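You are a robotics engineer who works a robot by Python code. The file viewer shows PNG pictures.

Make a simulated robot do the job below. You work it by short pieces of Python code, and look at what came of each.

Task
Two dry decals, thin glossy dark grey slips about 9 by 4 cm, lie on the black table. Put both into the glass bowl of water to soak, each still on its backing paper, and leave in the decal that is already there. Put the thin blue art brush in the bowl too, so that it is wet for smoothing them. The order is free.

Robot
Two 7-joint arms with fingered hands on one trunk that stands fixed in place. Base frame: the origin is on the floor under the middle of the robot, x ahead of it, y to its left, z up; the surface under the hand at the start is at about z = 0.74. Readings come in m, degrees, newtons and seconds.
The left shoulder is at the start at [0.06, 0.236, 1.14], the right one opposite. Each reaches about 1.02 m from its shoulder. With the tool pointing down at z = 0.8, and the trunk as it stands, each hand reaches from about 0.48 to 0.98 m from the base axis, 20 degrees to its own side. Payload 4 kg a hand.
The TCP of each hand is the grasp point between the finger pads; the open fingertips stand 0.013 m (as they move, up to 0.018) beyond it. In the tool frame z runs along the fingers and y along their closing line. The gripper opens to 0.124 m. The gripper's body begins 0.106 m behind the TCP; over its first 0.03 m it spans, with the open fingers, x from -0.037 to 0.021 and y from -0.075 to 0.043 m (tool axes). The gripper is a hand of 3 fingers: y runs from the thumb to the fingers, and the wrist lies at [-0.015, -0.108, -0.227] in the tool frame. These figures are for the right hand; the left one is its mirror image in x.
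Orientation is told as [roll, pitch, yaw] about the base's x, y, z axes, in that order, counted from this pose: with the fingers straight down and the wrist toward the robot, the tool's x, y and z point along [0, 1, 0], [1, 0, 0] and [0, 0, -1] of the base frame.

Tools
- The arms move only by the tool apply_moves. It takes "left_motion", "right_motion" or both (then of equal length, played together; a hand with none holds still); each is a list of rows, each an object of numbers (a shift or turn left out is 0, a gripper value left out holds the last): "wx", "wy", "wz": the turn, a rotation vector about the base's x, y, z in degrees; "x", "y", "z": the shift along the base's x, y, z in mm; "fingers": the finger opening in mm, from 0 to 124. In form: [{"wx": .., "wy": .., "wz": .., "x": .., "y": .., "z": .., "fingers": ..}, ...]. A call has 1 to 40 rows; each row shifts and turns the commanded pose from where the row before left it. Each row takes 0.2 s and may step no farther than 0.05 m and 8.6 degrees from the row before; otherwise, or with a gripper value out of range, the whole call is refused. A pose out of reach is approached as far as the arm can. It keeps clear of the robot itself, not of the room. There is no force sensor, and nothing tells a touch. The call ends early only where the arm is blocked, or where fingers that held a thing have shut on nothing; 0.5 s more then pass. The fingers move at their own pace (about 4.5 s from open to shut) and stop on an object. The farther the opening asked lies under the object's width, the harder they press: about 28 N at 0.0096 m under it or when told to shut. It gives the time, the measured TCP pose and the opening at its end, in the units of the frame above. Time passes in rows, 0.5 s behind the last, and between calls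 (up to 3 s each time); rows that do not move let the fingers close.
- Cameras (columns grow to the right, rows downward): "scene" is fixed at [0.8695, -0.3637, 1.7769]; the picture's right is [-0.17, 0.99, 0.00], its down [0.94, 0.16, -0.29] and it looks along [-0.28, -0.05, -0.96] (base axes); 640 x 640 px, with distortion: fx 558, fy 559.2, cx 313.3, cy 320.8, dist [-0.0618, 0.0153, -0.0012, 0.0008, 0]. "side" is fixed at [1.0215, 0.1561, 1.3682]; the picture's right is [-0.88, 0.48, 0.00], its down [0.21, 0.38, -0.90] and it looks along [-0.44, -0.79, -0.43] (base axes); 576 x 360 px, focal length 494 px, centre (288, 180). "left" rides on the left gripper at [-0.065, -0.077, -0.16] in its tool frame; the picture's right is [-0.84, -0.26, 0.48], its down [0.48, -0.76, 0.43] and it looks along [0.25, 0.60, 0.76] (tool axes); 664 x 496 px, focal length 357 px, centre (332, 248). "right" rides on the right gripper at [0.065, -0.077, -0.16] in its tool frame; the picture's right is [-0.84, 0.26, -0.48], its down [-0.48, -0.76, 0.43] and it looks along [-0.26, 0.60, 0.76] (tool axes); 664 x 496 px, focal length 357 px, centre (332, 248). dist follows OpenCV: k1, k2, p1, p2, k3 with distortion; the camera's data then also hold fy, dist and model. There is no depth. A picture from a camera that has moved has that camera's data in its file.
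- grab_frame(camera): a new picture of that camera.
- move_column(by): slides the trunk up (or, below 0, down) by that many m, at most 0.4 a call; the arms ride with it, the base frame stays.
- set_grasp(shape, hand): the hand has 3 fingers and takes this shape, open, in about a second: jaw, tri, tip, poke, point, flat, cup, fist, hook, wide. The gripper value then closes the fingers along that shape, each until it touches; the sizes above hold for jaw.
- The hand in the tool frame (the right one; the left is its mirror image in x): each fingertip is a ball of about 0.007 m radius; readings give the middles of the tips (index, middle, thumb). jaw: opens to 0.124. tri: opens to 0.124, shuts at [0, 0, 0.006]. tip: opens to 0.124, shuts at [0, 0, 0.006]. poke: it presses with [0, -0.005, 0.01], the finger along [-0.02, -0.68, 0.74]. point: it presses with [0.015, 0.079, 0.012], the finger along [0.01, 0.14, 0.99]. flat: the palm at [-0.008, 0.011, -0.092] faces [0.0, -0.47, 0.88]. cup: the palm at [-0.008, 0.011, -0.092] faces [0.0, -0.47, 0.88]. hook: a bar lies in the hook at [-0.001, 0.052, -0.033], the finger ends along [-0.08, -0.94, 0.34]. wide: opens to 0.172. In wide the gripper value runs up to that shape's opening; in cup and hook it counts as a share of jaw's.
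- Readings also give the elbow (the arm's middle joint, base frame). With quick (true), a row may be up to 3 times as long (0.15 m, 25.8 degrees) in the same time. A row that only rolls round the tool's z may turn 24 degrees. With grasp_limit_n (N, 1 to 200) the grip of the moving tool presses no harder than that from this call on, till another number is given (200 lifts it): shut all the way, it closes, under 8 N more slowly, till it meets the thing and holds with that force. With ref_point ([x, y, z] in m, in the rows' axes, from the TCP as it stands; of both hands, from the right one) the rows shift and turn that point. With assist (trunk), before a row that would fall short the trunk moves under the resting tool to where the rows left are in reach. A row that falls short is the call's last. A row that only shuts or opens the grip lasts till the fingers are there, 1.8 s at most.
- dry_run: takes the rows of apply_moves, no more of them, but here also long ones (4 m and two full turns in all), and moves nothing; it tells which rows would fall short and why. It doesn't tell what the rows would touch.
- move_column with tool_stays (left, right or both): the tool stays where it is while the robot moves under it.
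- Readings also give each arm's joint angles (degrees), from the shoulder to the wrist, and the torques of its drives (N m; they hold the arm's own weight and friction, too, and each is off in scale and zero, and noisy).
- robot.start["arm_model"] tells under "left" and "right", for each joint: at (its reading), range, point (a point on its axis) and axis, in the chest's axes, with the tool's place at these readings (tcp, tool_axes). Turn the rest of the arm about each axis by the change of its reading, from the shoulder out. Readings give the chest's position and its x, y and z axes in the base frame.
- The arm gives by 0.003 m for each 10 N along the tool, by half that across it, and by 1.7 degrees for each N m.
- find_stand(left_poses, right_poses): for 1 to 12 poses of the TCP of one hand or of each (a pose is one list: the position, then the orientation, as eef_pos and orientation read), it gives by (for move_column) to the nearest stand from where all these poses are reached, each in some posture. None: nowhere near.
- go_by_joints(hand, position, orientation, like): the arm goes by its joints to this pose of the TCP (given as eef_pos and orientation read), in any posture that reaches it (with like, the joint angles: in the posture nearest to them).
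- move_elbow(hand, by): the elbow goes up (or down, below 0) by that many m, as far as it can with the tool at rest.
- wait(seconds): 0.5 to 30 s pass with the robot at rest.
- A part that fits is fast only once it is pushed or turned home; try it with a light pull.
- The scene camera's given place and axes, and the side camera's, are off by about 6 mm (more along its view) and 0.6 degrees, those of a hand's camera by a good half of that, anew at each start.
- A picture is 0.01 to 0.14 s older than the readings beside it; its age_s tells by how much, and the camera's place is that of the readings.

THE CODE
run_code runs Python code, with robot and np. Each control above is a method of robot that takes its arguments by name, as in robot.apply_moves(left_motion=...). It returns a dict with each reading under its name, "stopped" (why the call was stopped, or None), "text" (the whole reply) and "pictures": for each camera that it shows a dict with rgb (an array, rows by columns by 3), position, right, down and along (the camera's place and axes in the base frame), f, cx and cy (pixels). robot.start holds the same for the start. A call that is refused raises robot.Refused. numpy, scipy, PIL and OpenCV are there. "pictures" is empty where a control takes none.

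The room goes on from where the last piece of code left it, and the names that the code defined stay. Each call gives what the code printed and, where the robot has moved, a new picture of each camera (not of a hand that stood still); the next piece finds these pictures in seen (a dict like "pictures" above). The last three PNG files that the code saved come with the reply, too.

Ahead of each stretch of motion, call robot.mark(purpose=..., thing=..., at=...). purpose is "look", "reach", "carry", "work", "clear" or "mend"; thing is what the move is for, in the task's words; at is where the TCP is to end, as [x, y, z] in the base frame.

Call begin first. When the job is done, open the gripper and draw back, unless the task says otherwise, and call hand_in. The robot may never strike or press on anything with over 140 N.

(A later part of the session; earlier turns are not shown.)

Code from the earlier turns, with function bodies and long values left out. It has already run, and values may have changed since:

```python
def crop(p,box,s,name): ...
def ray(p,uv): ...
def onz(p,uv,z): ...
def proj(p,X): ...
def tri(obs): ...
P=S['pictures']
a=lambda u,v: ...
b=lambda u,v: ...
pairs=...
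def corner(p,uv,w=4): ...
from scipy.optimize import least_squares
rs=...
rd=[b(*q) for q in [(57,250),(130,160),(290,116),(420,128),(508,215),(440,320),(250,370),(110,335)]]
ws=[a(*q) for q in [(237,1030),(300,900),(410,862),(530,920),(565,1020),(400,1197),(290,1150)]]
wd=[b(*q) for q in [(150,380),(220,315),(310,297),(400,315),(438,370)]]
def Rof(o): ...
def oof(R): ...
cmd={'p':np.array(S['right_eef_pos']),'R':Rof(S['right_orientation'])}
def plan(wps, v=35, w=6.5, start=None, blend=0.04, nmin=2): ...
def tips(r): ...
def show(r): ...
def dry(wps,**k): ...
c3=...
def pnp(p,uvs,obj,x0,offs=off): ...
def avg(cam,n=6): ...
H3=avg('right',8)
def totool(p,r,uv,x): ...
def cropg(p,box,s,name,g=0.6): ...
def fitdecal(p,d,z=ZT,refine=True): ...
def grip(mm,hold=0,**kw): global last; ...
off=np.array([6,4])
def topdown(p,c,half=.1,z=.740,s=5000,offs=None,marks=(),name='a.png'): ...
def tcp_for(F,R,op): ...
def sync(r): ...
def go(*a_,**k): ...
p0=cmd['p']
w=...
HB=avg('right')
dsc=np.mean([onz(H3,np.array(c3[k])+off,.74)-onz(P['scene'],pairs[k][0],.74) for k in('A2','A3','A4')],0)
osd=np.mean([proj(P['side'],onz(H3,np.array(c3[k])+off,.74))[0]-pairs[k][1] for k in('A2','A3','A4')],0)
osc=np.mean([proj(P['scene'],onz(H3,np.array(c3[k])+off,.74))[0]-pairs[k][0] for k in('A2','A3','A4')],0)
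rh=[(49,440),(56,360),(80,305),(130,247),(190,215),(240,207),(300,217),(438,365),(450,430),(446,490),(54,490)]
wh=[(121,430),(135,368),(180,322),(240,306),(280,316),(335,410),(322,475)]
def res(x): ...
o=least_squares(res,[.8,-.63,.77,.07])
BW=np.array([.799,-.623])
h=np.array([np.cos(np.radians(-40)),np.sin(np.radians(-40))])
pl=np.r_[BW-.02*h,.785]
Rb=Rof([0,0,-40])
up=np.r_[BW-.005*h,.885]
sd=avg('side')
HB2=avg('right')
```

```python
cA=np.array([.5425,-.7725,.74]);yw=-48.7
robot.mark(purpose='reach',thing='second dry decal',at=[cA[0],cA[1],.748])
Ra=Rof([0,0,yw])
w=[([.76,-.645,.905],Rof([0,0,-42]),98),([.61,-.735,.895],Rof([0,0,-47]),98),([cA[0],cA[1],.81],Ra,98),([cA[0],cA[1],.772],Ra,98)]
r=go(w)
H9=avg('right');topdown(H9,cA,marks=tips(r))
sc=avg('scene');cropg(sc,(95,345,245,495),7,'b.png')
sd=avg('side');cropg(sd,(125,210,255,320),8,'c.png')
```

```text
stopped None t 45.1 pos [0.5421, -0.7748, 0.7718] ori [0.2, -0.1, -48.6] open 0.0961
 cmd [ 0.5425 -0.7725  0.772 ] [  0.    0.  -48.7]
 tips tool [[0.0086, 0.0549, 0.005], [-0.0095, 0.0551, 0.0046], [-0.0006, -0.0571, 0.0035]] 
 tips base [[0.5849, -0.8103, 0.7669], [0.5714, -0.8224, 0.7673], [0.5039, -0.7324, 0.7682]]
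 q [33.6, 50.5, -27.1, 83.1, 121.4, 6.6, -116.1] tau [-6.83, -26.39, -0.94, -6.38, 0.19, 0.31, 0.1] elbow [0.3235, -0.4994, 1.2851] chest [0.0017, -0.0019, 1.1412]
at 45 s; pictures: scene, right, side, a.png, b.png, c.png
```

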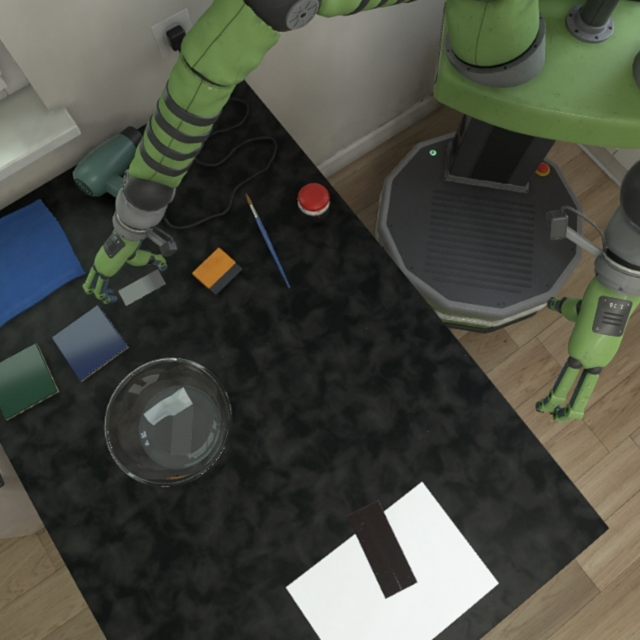

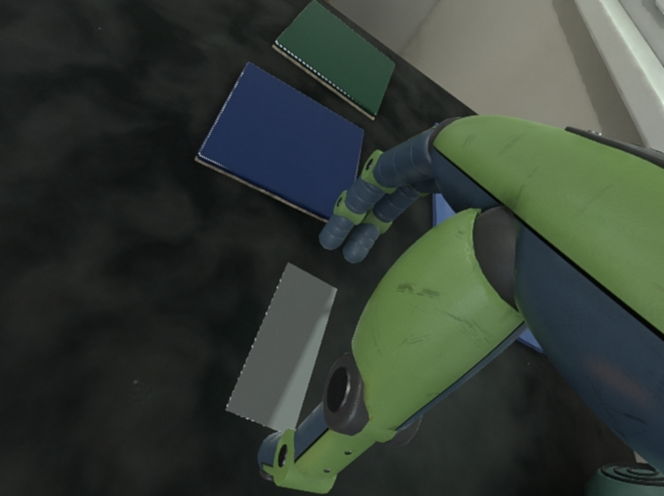

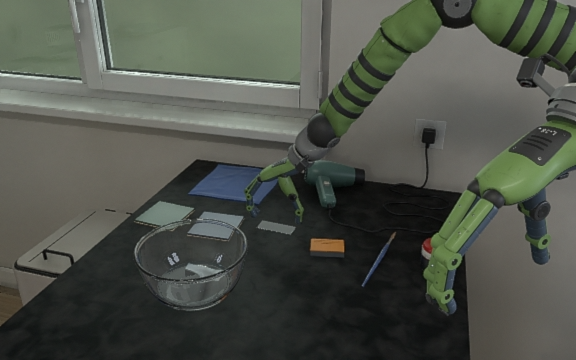

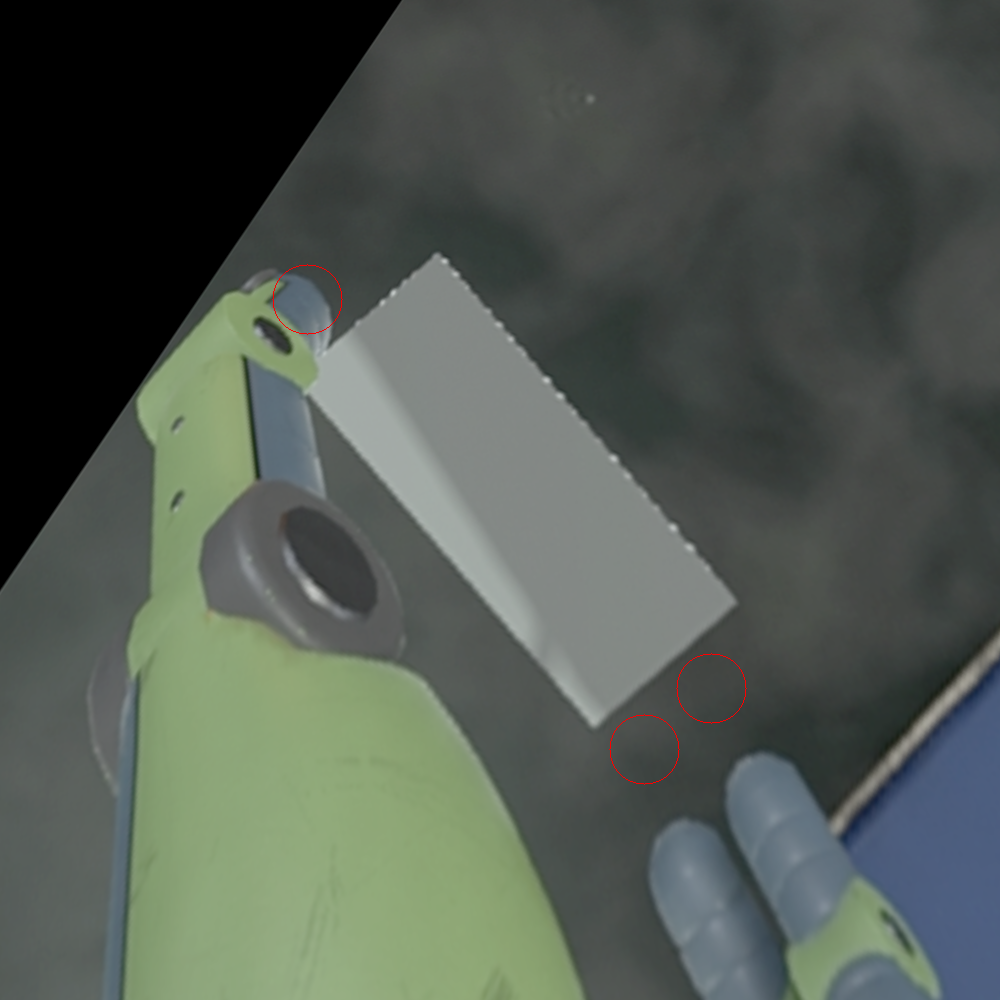

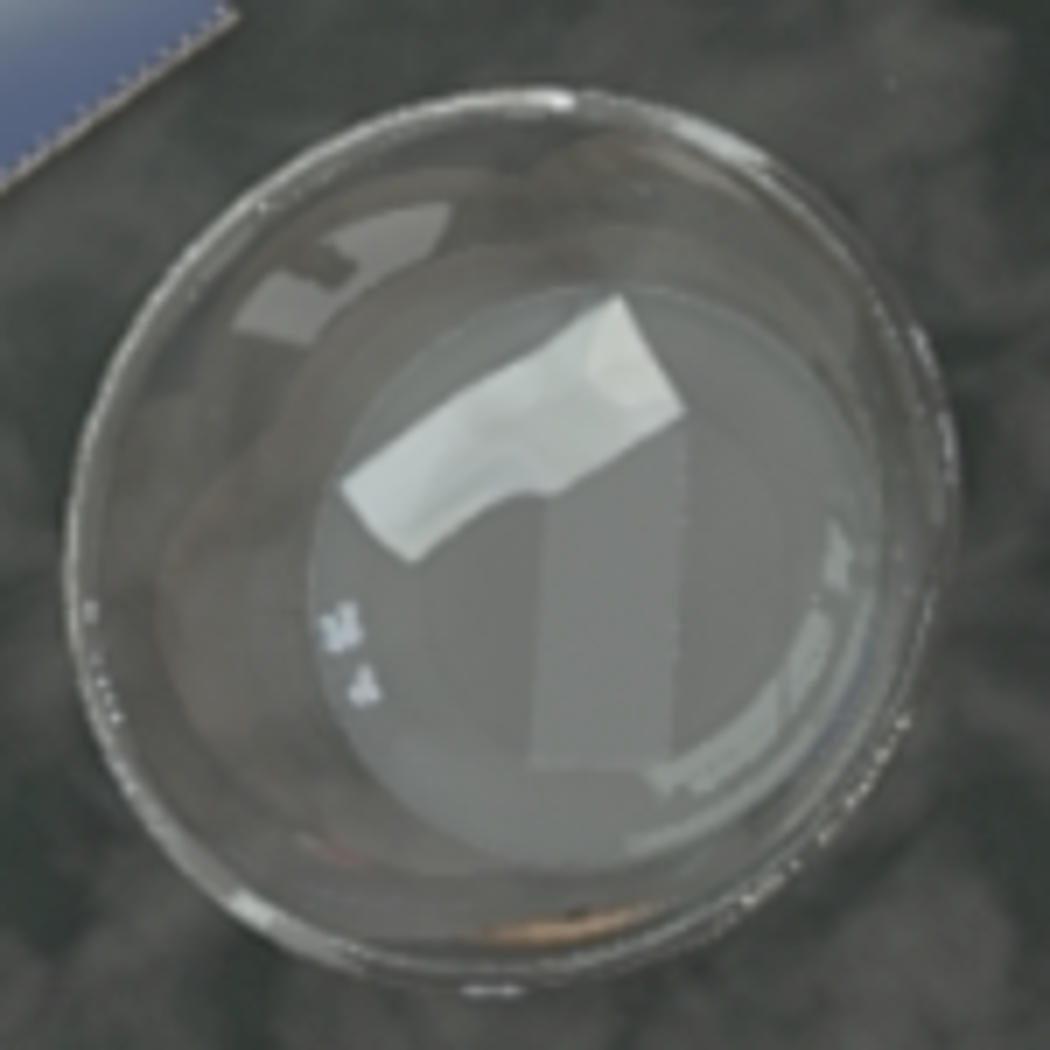

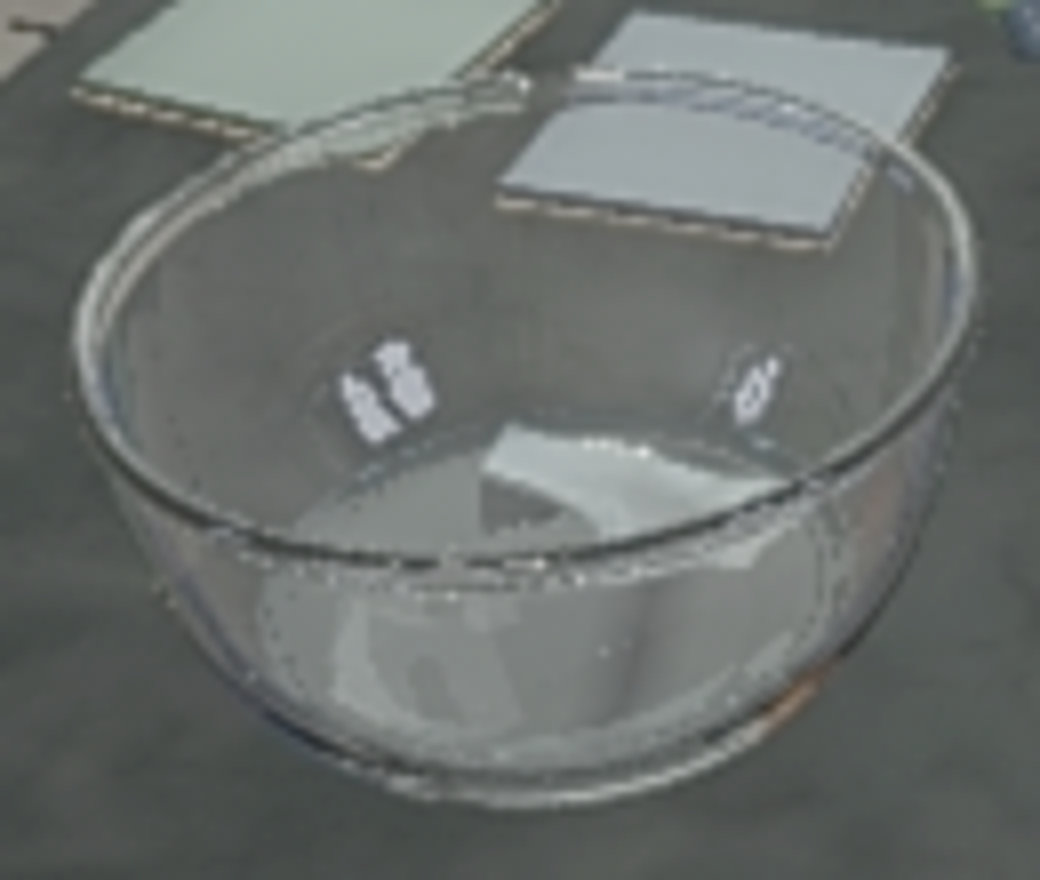

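```python
cA=np.array([.5452,-.7692,.74]);yw=-49.2
r=go([([cA[0],cA[1],.7485],Rof([0,0,yw]),None)],v=8)
r=go([([cA[0],cA[1],.7489],Rof([0,1.0,yw]),68)],nmin=5)
H10=avg('right');cropg(H10,(190,190,450,490),4,'a.png')
sd=avg('side');cropg(sd,(235,180,315,245),12,'b.png')
```

```text
stopped None t 46.7 pos [0.5458, -0.7716, 0.7521] ori [0.0, -0.5, -49.2] open 0.095
 cmd [ 0.5452 -0.7692  0.7485] [  0.    0.  -49.2]
 tips tool [[0.0086, 0.0549, 0.005], [-0.0088, 0.0536, 0.0035], [0.0001, -0.0577, 0.0033]] 
 tips base [[0.5882, -0.8076, 0.7476], [0.5742, -0.8179, 0.7491], [0.5082, -0.7279, 0.7483]]
 q [30.7, 54.5, -32.4, 82.0, 125.8, 9.7, -115.6] tau [-7.28, -21.22, -1.12, -4.74, 0.27, 0.32, 0.06] elbow [0.3448, -0.4878, 1.2644] chest [0.0013, -0.0018, 1.1397]
stopped None t 48.8 pos [0.5476, -0.7705, 0.7533] ori [0.0, 0.7, -49.1] open 0.0562
 cmd [ 0.5452 -0.7692  0.7489] [ -0.    1.  -49.2]
 tips tool [[0.0088, 0.0281, 0.0036], [-0.0088, 0.0289, 0.0037], [0.0007, -0.0406, 0.0053]] 
 tips base [[0.5726, -0.7859, 0.7494], [0.5598, -0.7981, 0.7492], [0.5215, -0.7393, 0.7485]]
 q [34.1, 53.0, -26.7, 81.0, 120.9, 6.0, -114.6] tau [-5.3, -20.52, -1.49, -4.01, 0.2, -0.18, -0.06] elbow [0.3289, -0.4972, 1.2671] chest [0.0014, -0.0018, 1.1397]
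at 49 s; pictures: scene, right, side, a.png, b.png
```

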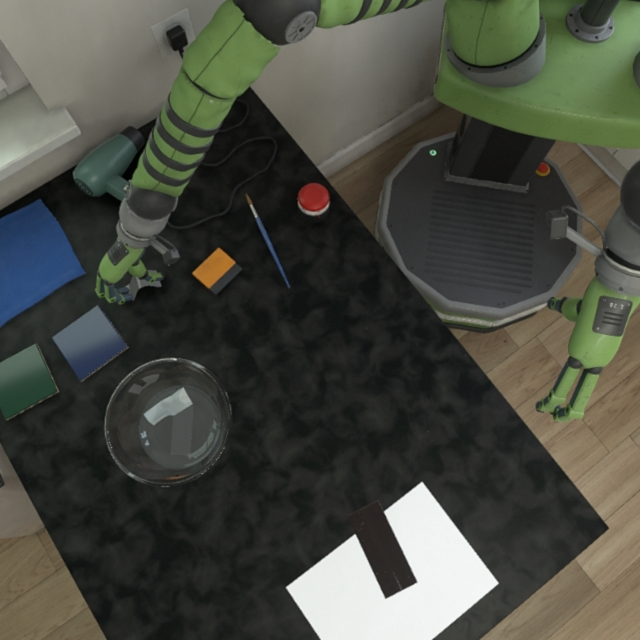

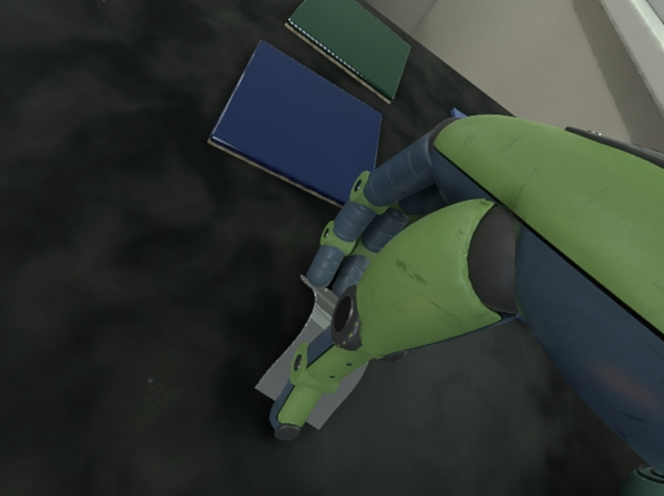

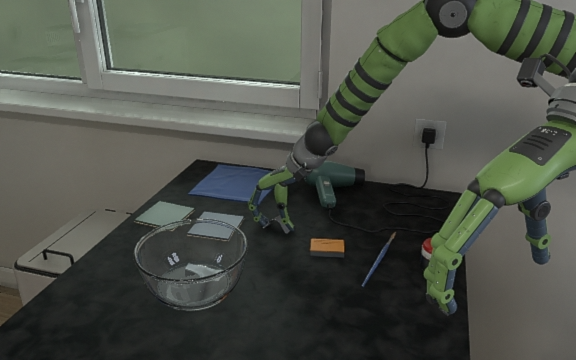

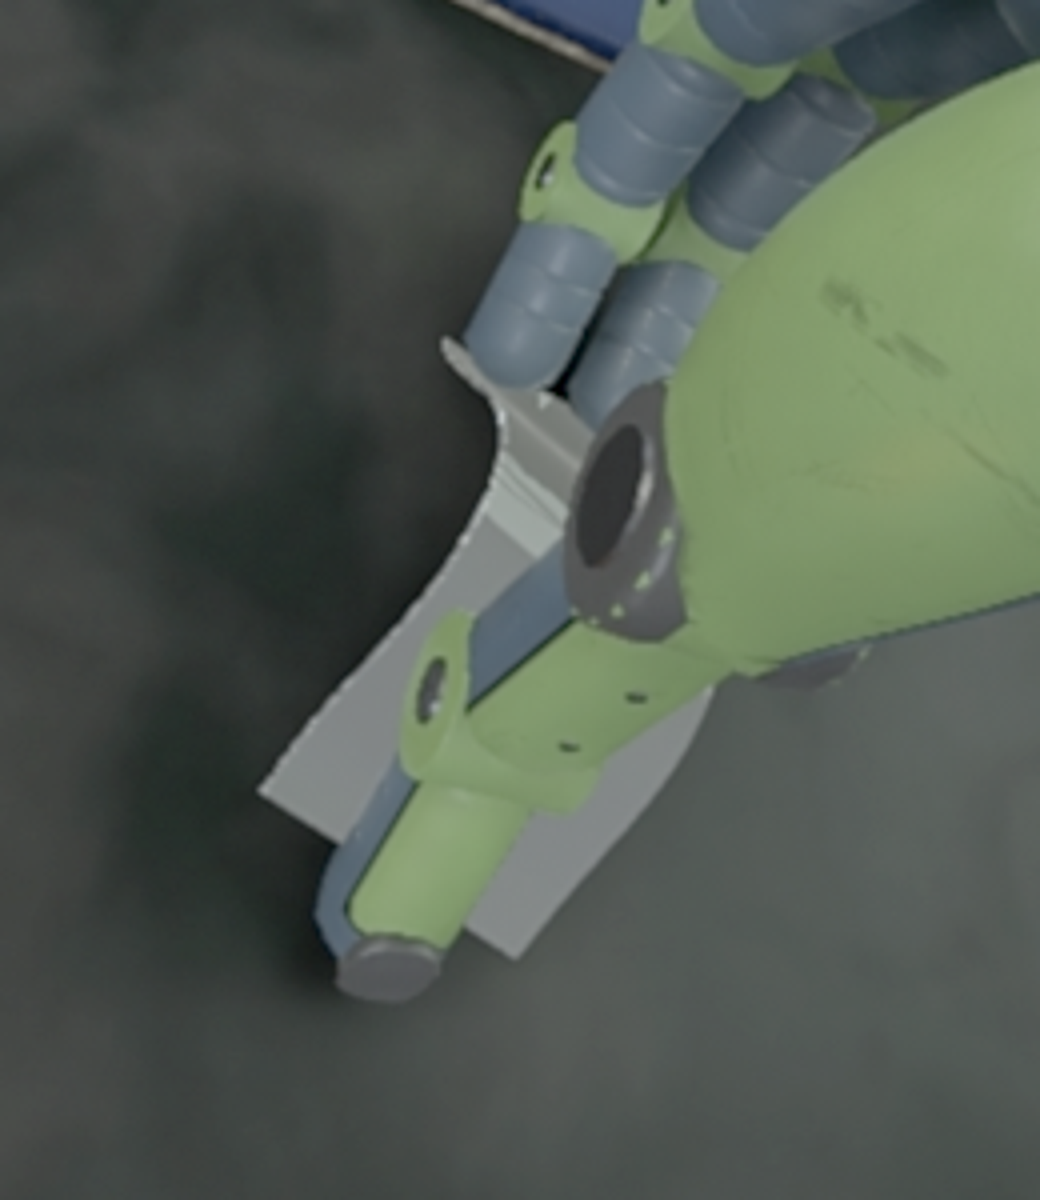

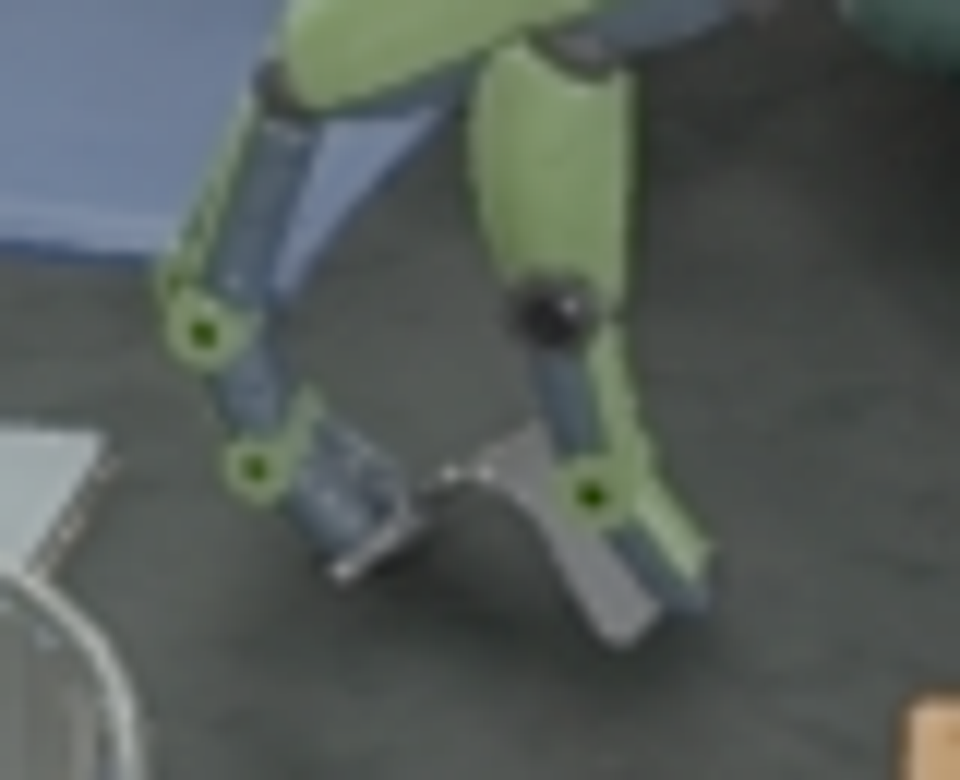

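```python
r=go([([cA[0],cA[1],.7512],Rof([0,1.2,yw]),42)],nmin=5)
H10=avg('right');cropg(H10,(190,190,450,490),4,'a.png')
sd=avg('side');cropg(sd,(235,180,315,245),12,'b.png')
```

```text
stopped None t 50.6 pos [0.5452, -0.7703, 0.7527] ori [0.0, 1.4, -49.1] open 0.0359
 cmd [ 0.5452 -0.7692  0.7512] [  0.    1.2 -49.2]
 tips tool [[0.0076, 0.0194, 0.0055], [-0.0089, 0.0175, 0.0041], [0.0001, -0.0311, 0.0071]] 
 tips base [[0.5636, -0.7799, 0.7467], [0.5499, -0.7893, 0.7482], [0.5248, -0.7466, 0.7464]]
 q [35.9, 52.3, -23.7, 80.8, 118.7, 3.9, -114.4] tau [-7.0, -22.98, -0.37, -4.3, 0.24, 0.23, 0.14] elbow [0.3233, -0.5054, 1.2706] chest [0.0015, -0.0022, 1.1396]
at 51 s; pictures: scene, right, side, a.png, b.png
```

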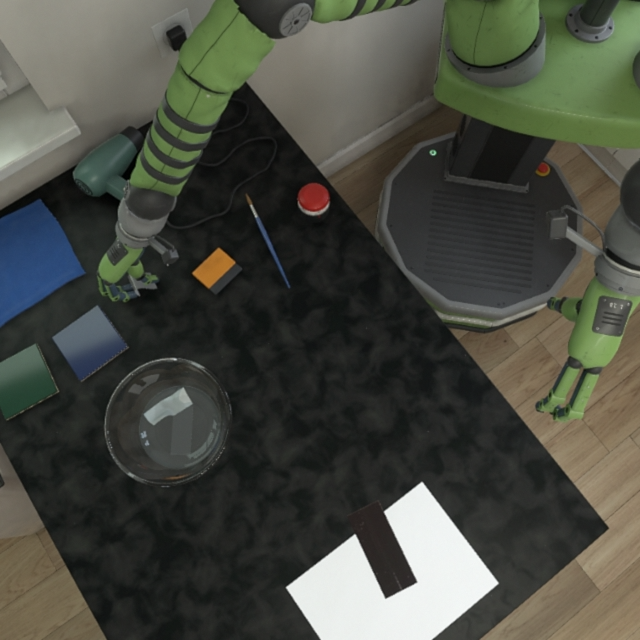

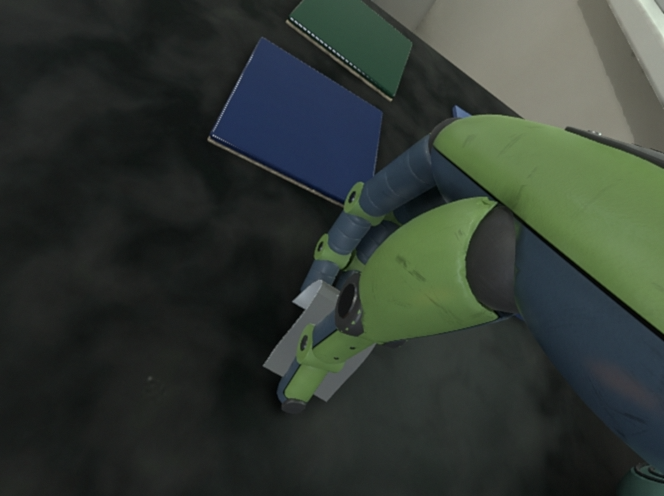

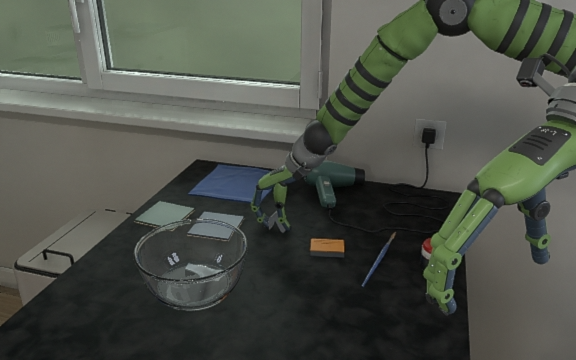

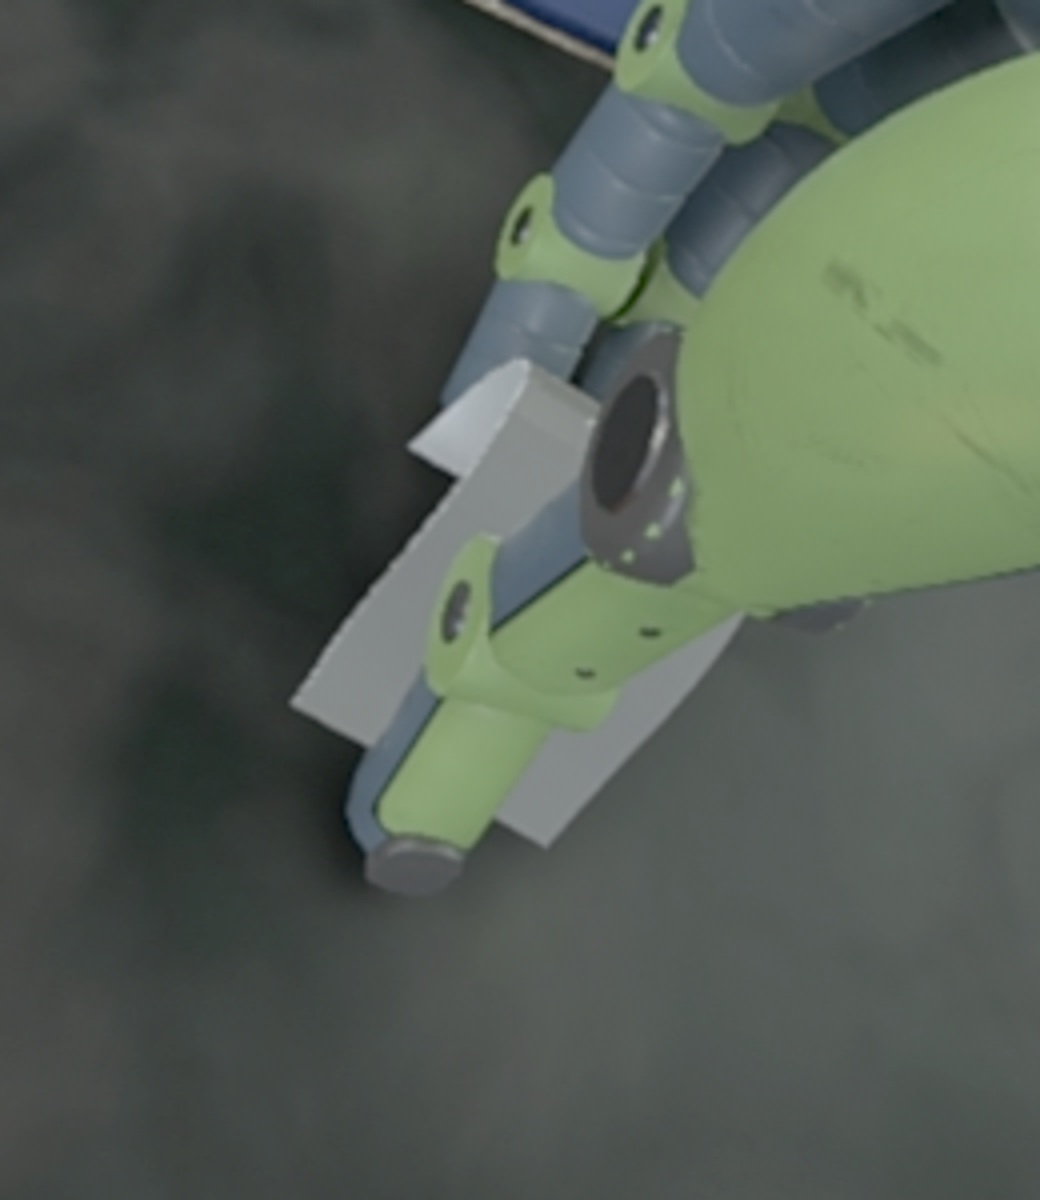

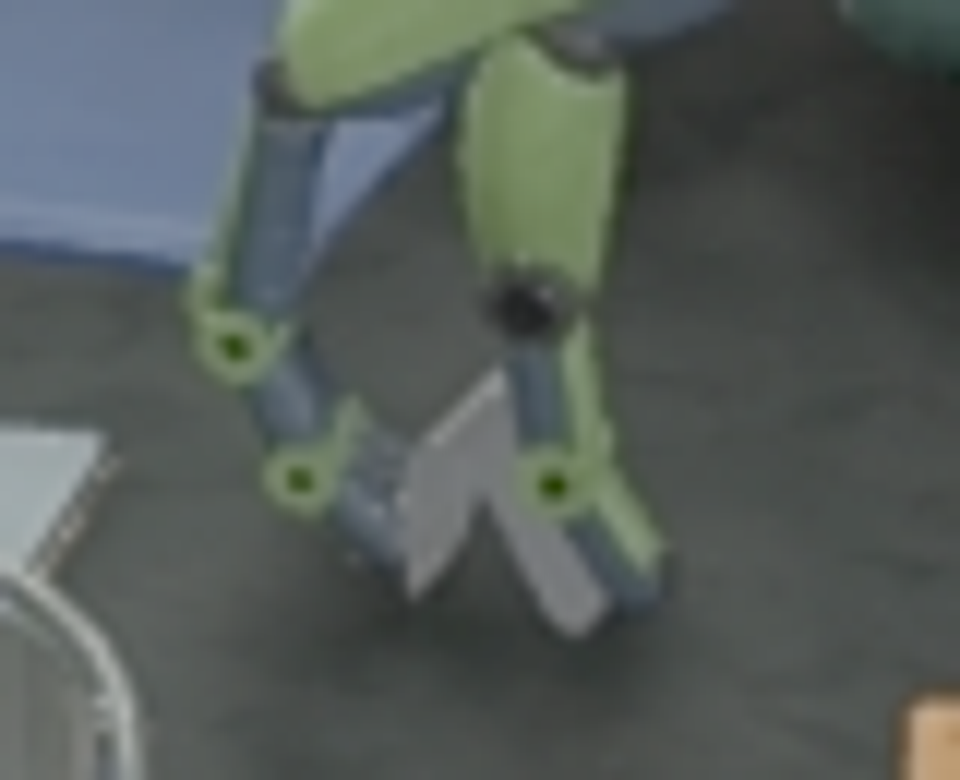

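```python
robot.mark(purpose='carry',thing='second dry decal',at=[BW[0],BW[1],.77])
r=go([([cA[0],cA[1],.7535],Rof([0,1.2,yw]),29)],nmin=3)
r=go([([cA[0],cA[1],.785],Rof([0,1.2,yw]),None)],v=8)
H10=avg('right');cropg(H10,(190,190,450,490),4,'a.png')
sd=avg('side');cropg(sd,(235,180,315,245),12,'b.png')
```

```text
stopped None t 51.8 pos [0.5455, -0.7688, 0.7538] ori [0.0, 1.4, -49.1] open 0.0212
 cmd [ 0.5452 -0.7692  0.7535] [  0.    1.2 -49.2]
 tips tool [[0.0091, 0.0132, 0.0046], [-0.0086, 0.0118, 0.0052], [-0.0003, -0.0237, 0.0085]] 
 tips base [[0.5609, -0.7727, 0.7489], [0.5466, -0.7833, 0.7483], [0.5296, -0.7509, 0.7459]]
 q [35.3, 52.3, -24.3, 81.0, 119.0, 4.3, -114.3] tau [-7.25, -24.59, -0.98, -5.28, 0.28, 0.33, 0.11] elbow [0.3252, -0.5074, 1.2693] chest [0.0017, -0.0023, 1.1396]
stopped None t 53.4 pos [0.5441, -0.7716, 0.7852] ori [0.0, 1.2, -49.3] open 0.0202
 cmd [ 0.5452 -0.7692  0.785 ] [  0.    1.2 -49.2]
 tips tool [[0.0091, 0.0132, 0.0046], [-0.0084, 0.0114, 0.0049], [-0.0005, -0.0227, 0.0089]] 
 tips base [[0.5595, -0.7756, 0.7803], [0.5451, -0.7856, 0.7801], [0.5288, -0.7546, 0.7768]]
 q [37.9, 47.7, -18.9, 82.8, 114.9, 0.6, -114.2] tau [-6.77, -26.84, 0.17, -6.62, 0.12, 0.26, 0.08] elbow [0.3057, -0.5096, 1.2959] chest [0.0012, -0.0021, 1.1399]
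at 53 s; pictures: scene, right, side, a.png, b.png
```

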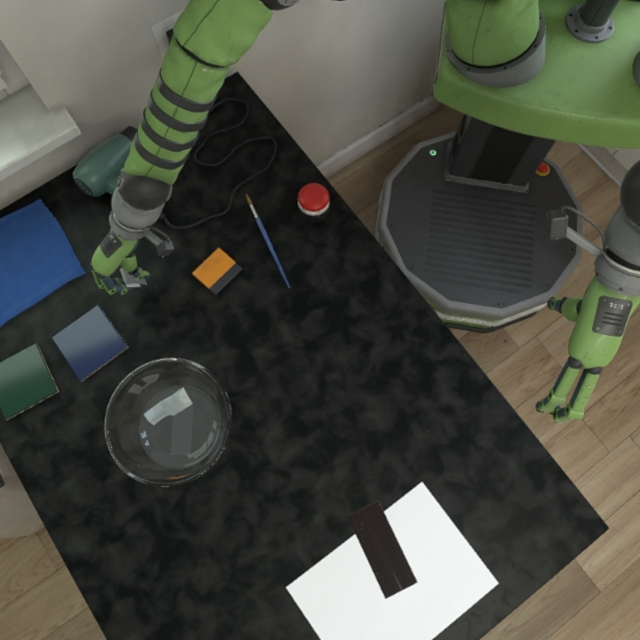

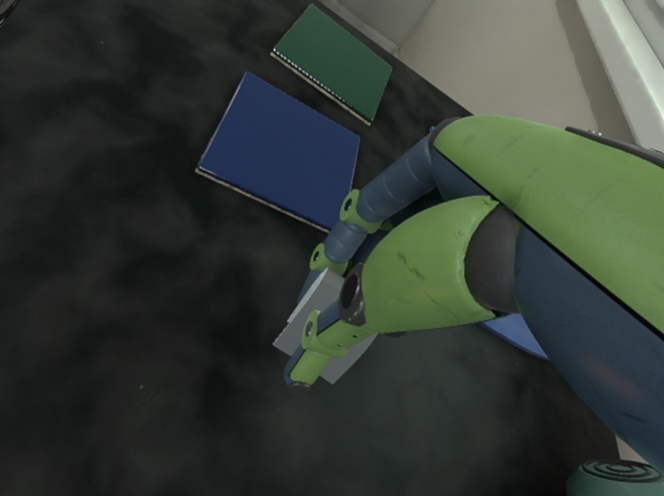

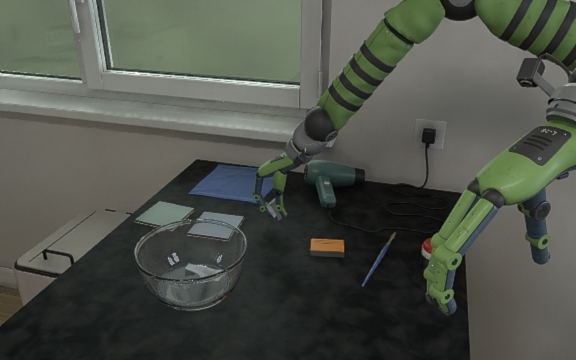

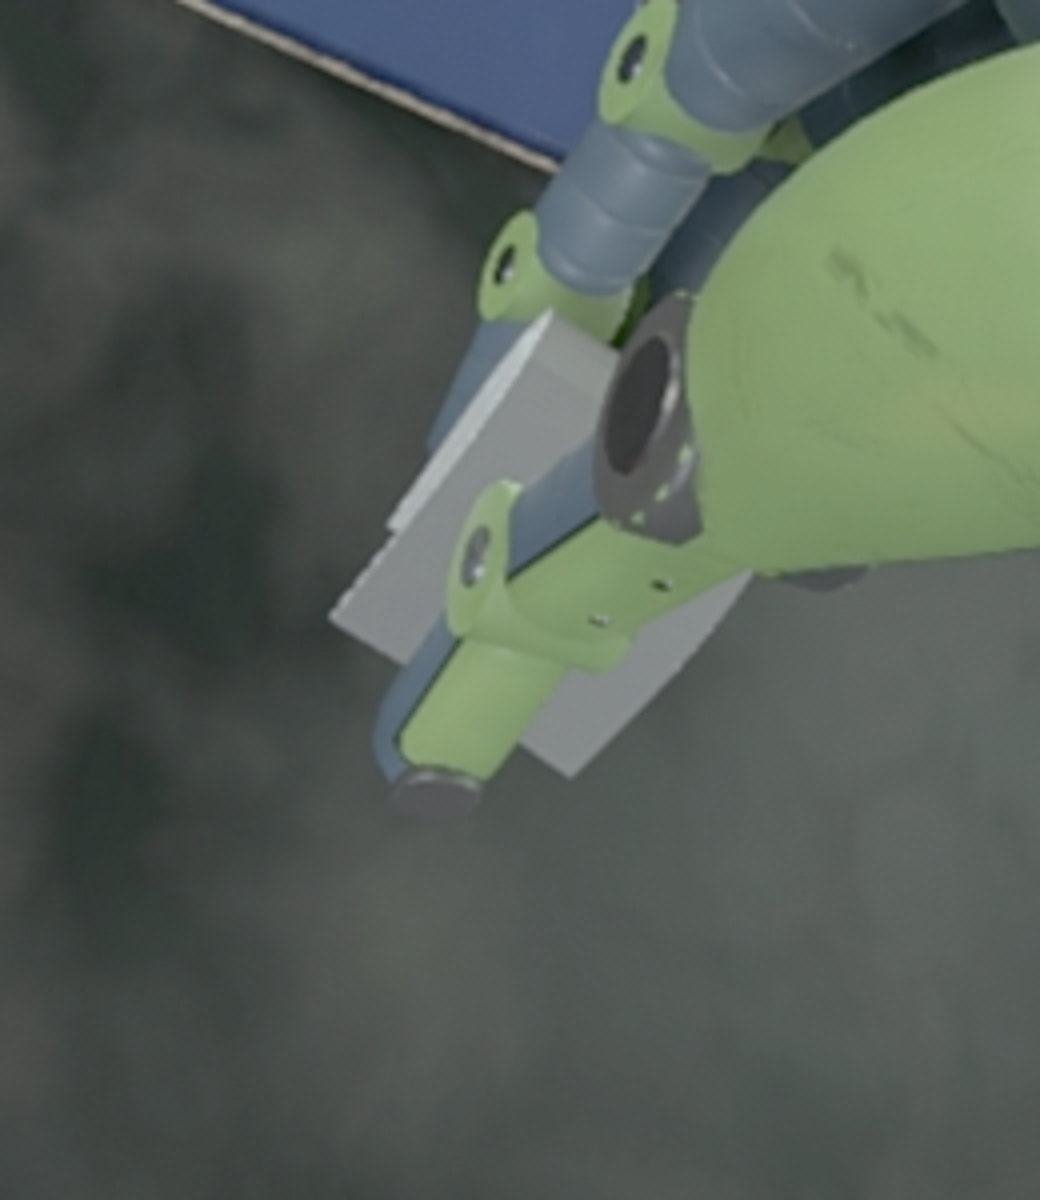

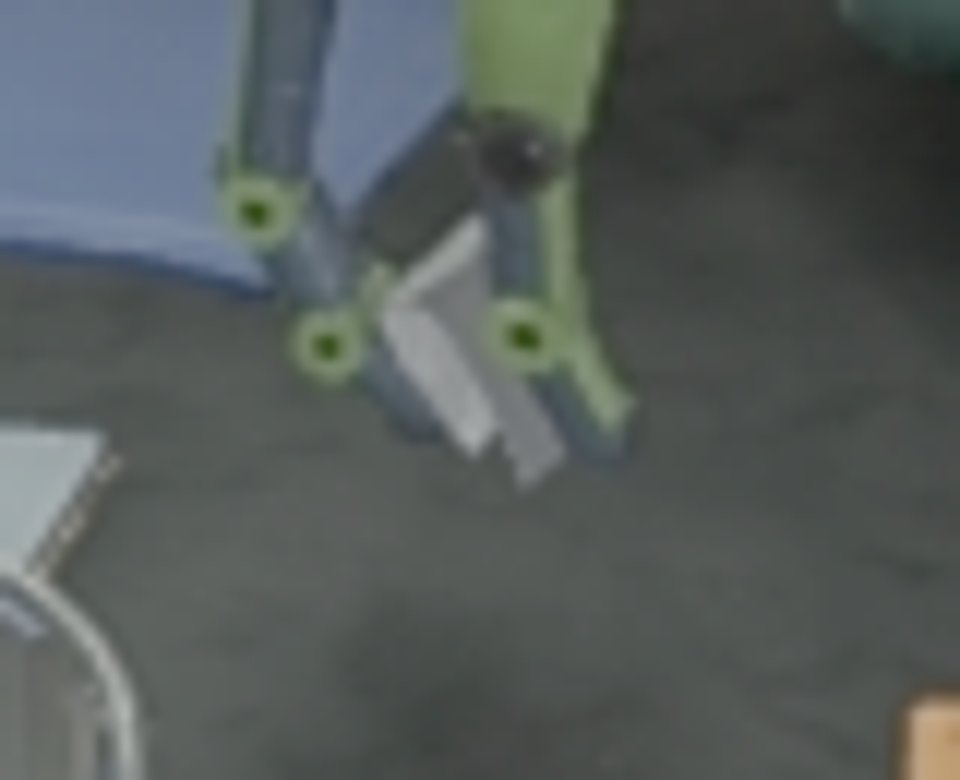

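```python
yb=-45;h=np.array([np.cos(np.radians(yb)),np.sin(np.radians(yb))]);l=np.array([-h[1],h[0]])
pl=np.r_[BW+.006*h+.010*l,.769];Rb=Rof([0,0,yb])
robot.mark(purpose='carry',thing='second dry decal',at=pl.tolist())
w=[([.57,-.755,.85],cmd['R'],None),([.65,-.71,.90],cmd['R'],None),([pl[0]-.01,pl[1]-.006,.90],Rb,None),([pl[0],pl[1],.84],Rb,None),(pl,Rb,None)]
r=go(w,v=26)
HB3=avg('right');cropg(HB3,(130,170,530,496),3,'a.png')
sd=avg('side');cropg(sd,(125,190,255,320),8,'b.png')
```

```text
stopped None t 58.1 pos [0.8107, -0.6203, 0.7695] ori [-0.2, -0.1, -44.8] open 0.0202
 cmd [ 0.8103 -0.6202  0.769 ] [  0.   0. -45.]
 tips tool [[0.0091, 0.0132, 0.0046], [-0.0084, 0.0114, 0.0049], [-0.0005, -0.0227, 0.0089]] 
 tips base [[0.8265, -0.6232, 0.7649], [0.8129, -0.6343, 0.7646], [0.7942, -0.6047, 0.7606]]
 q [29.0, 71.9, 3.5, 41.3, 120.8, -30.1, -126.3] tau [-10.83, -29.76, 2.31, -7.39, -0.14, 0.52, 0.14] elbow [0.4027, -0.4383, 1.1558] chest [0.0027, -0.0022, 1.1395]
at 58 s; pictures: scene, right, side, a.png, b.png
```

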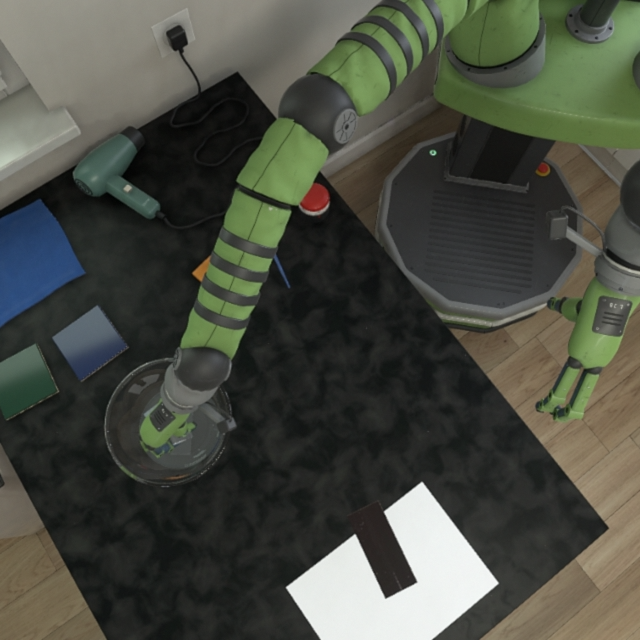

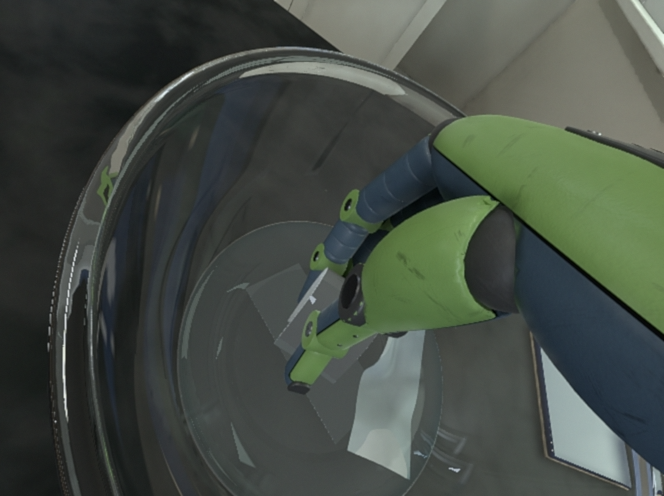

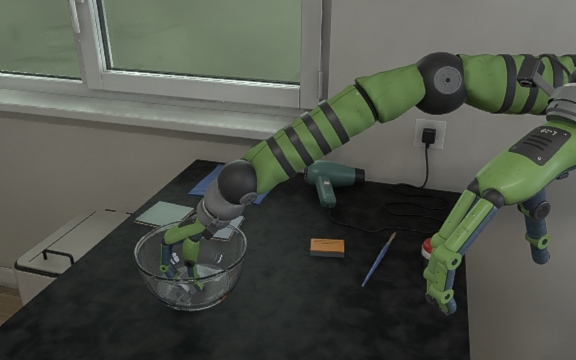

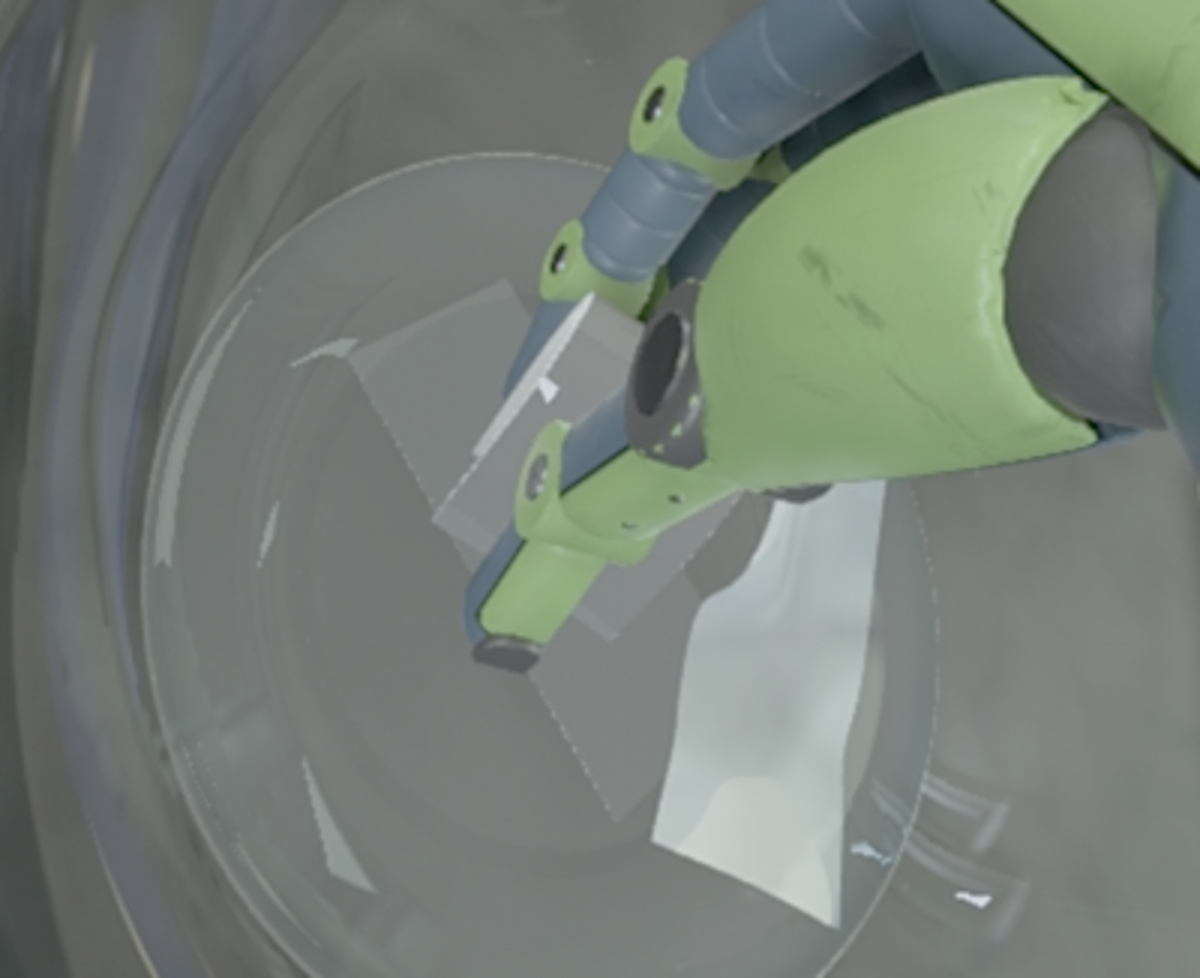

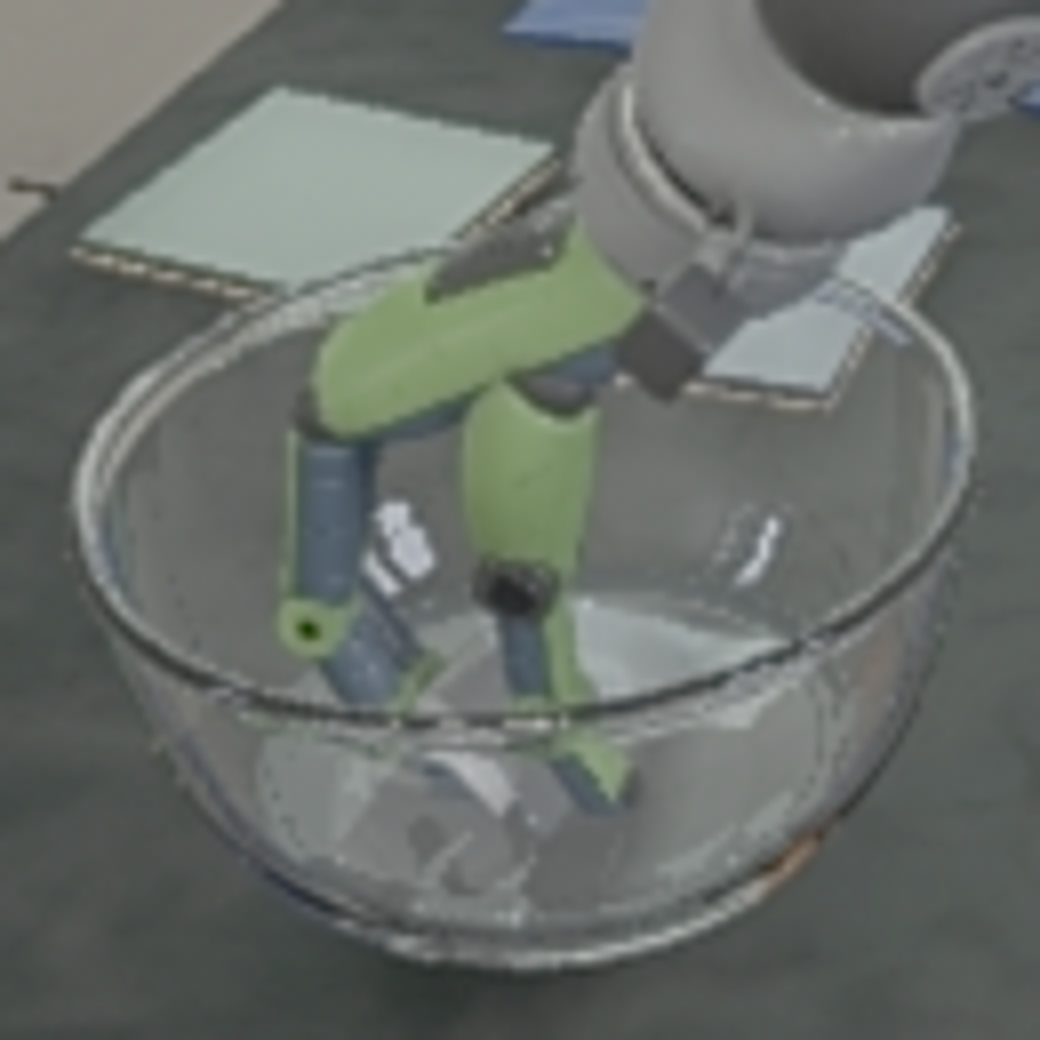

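```python
p1=np.r_[BW+.0*h+.010*l,.775]
robot.mark(purpose='clear',thing='second dry decal',at=[p1[0],p1[1],.81])
r=go([(p1,Rb,70)],nmin=9)
r=go([([p1[0],p1[1],.81],Rb,None)],v=15)
HB4=avg('right');cropg(HB4,(100,170,500,496),3,'a.png')
sd=avg('side');cropg(sd,(125,190,255,320),8,'b.png')
sc=avg('scene');cropg(sc,(95,345,245,495),7,'c.png')
```

```text
stopped None t 60.9 pos [0.8068, -0.6157, 0.7753] ori [-0.1, -0.2, -44.8] open 0.0694
 cmd [ 0.8061 -0.6159  0.775 ] [  0.   0. -45.]
 tips tool [[0.0084, 0.0425, 0.0049], [-0.0093, 0.0422, 0.004], [-0.001, -0.0427, 0.0061]] 
 tips base [[0.8429, -0.6397, 0.7705], [0.8302, -0.652, 0.7715], [0.7758, -0.5863, 0.7691]]
 q [28.3, 69.9, 2.3, 44.9, 119.7, -29.1, -123.6] tau [-10.82, -30.41, 2.09, -7.14, -0.15, 0.5, 0.17] elbow [0.4023, -0.4414, 1.1705] chest [0.0026, -0.0021, 1.1395]
stopped None t 62.3 pos [0.8068, -0.6178, 0.8095] ori [-0.2, -0.2, -44.8] open 0.0694
 cmd [ 0.8061 -0.6159  0.81  ] [  0.   0. -45.]
 tips tool [[0.0084, 0.0425, 0.0049], [-0.0093, 0.0422, 0.004], [-0.001, -0.0427, 0.0061]] 
 tips base [[0.8429, -0.6418, 0.8047], [0.8302, -0.6542, 0.8057], [0.7758, -0.5885, 0.8033]]
 q [27.1, 66.0, 1.2, 47.7, 122.2, -30.0, -125.0] tau [-10.11, -29.98, 2.64, -7.91, 0.01, 0.39, 0.07] elbow [0.3986, -0.4393, 1.2004] chest [0.0026, -0.0021, 1.1393]
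at 62 s; pictures: scene, right, side, a.png, b.png, c.png
```

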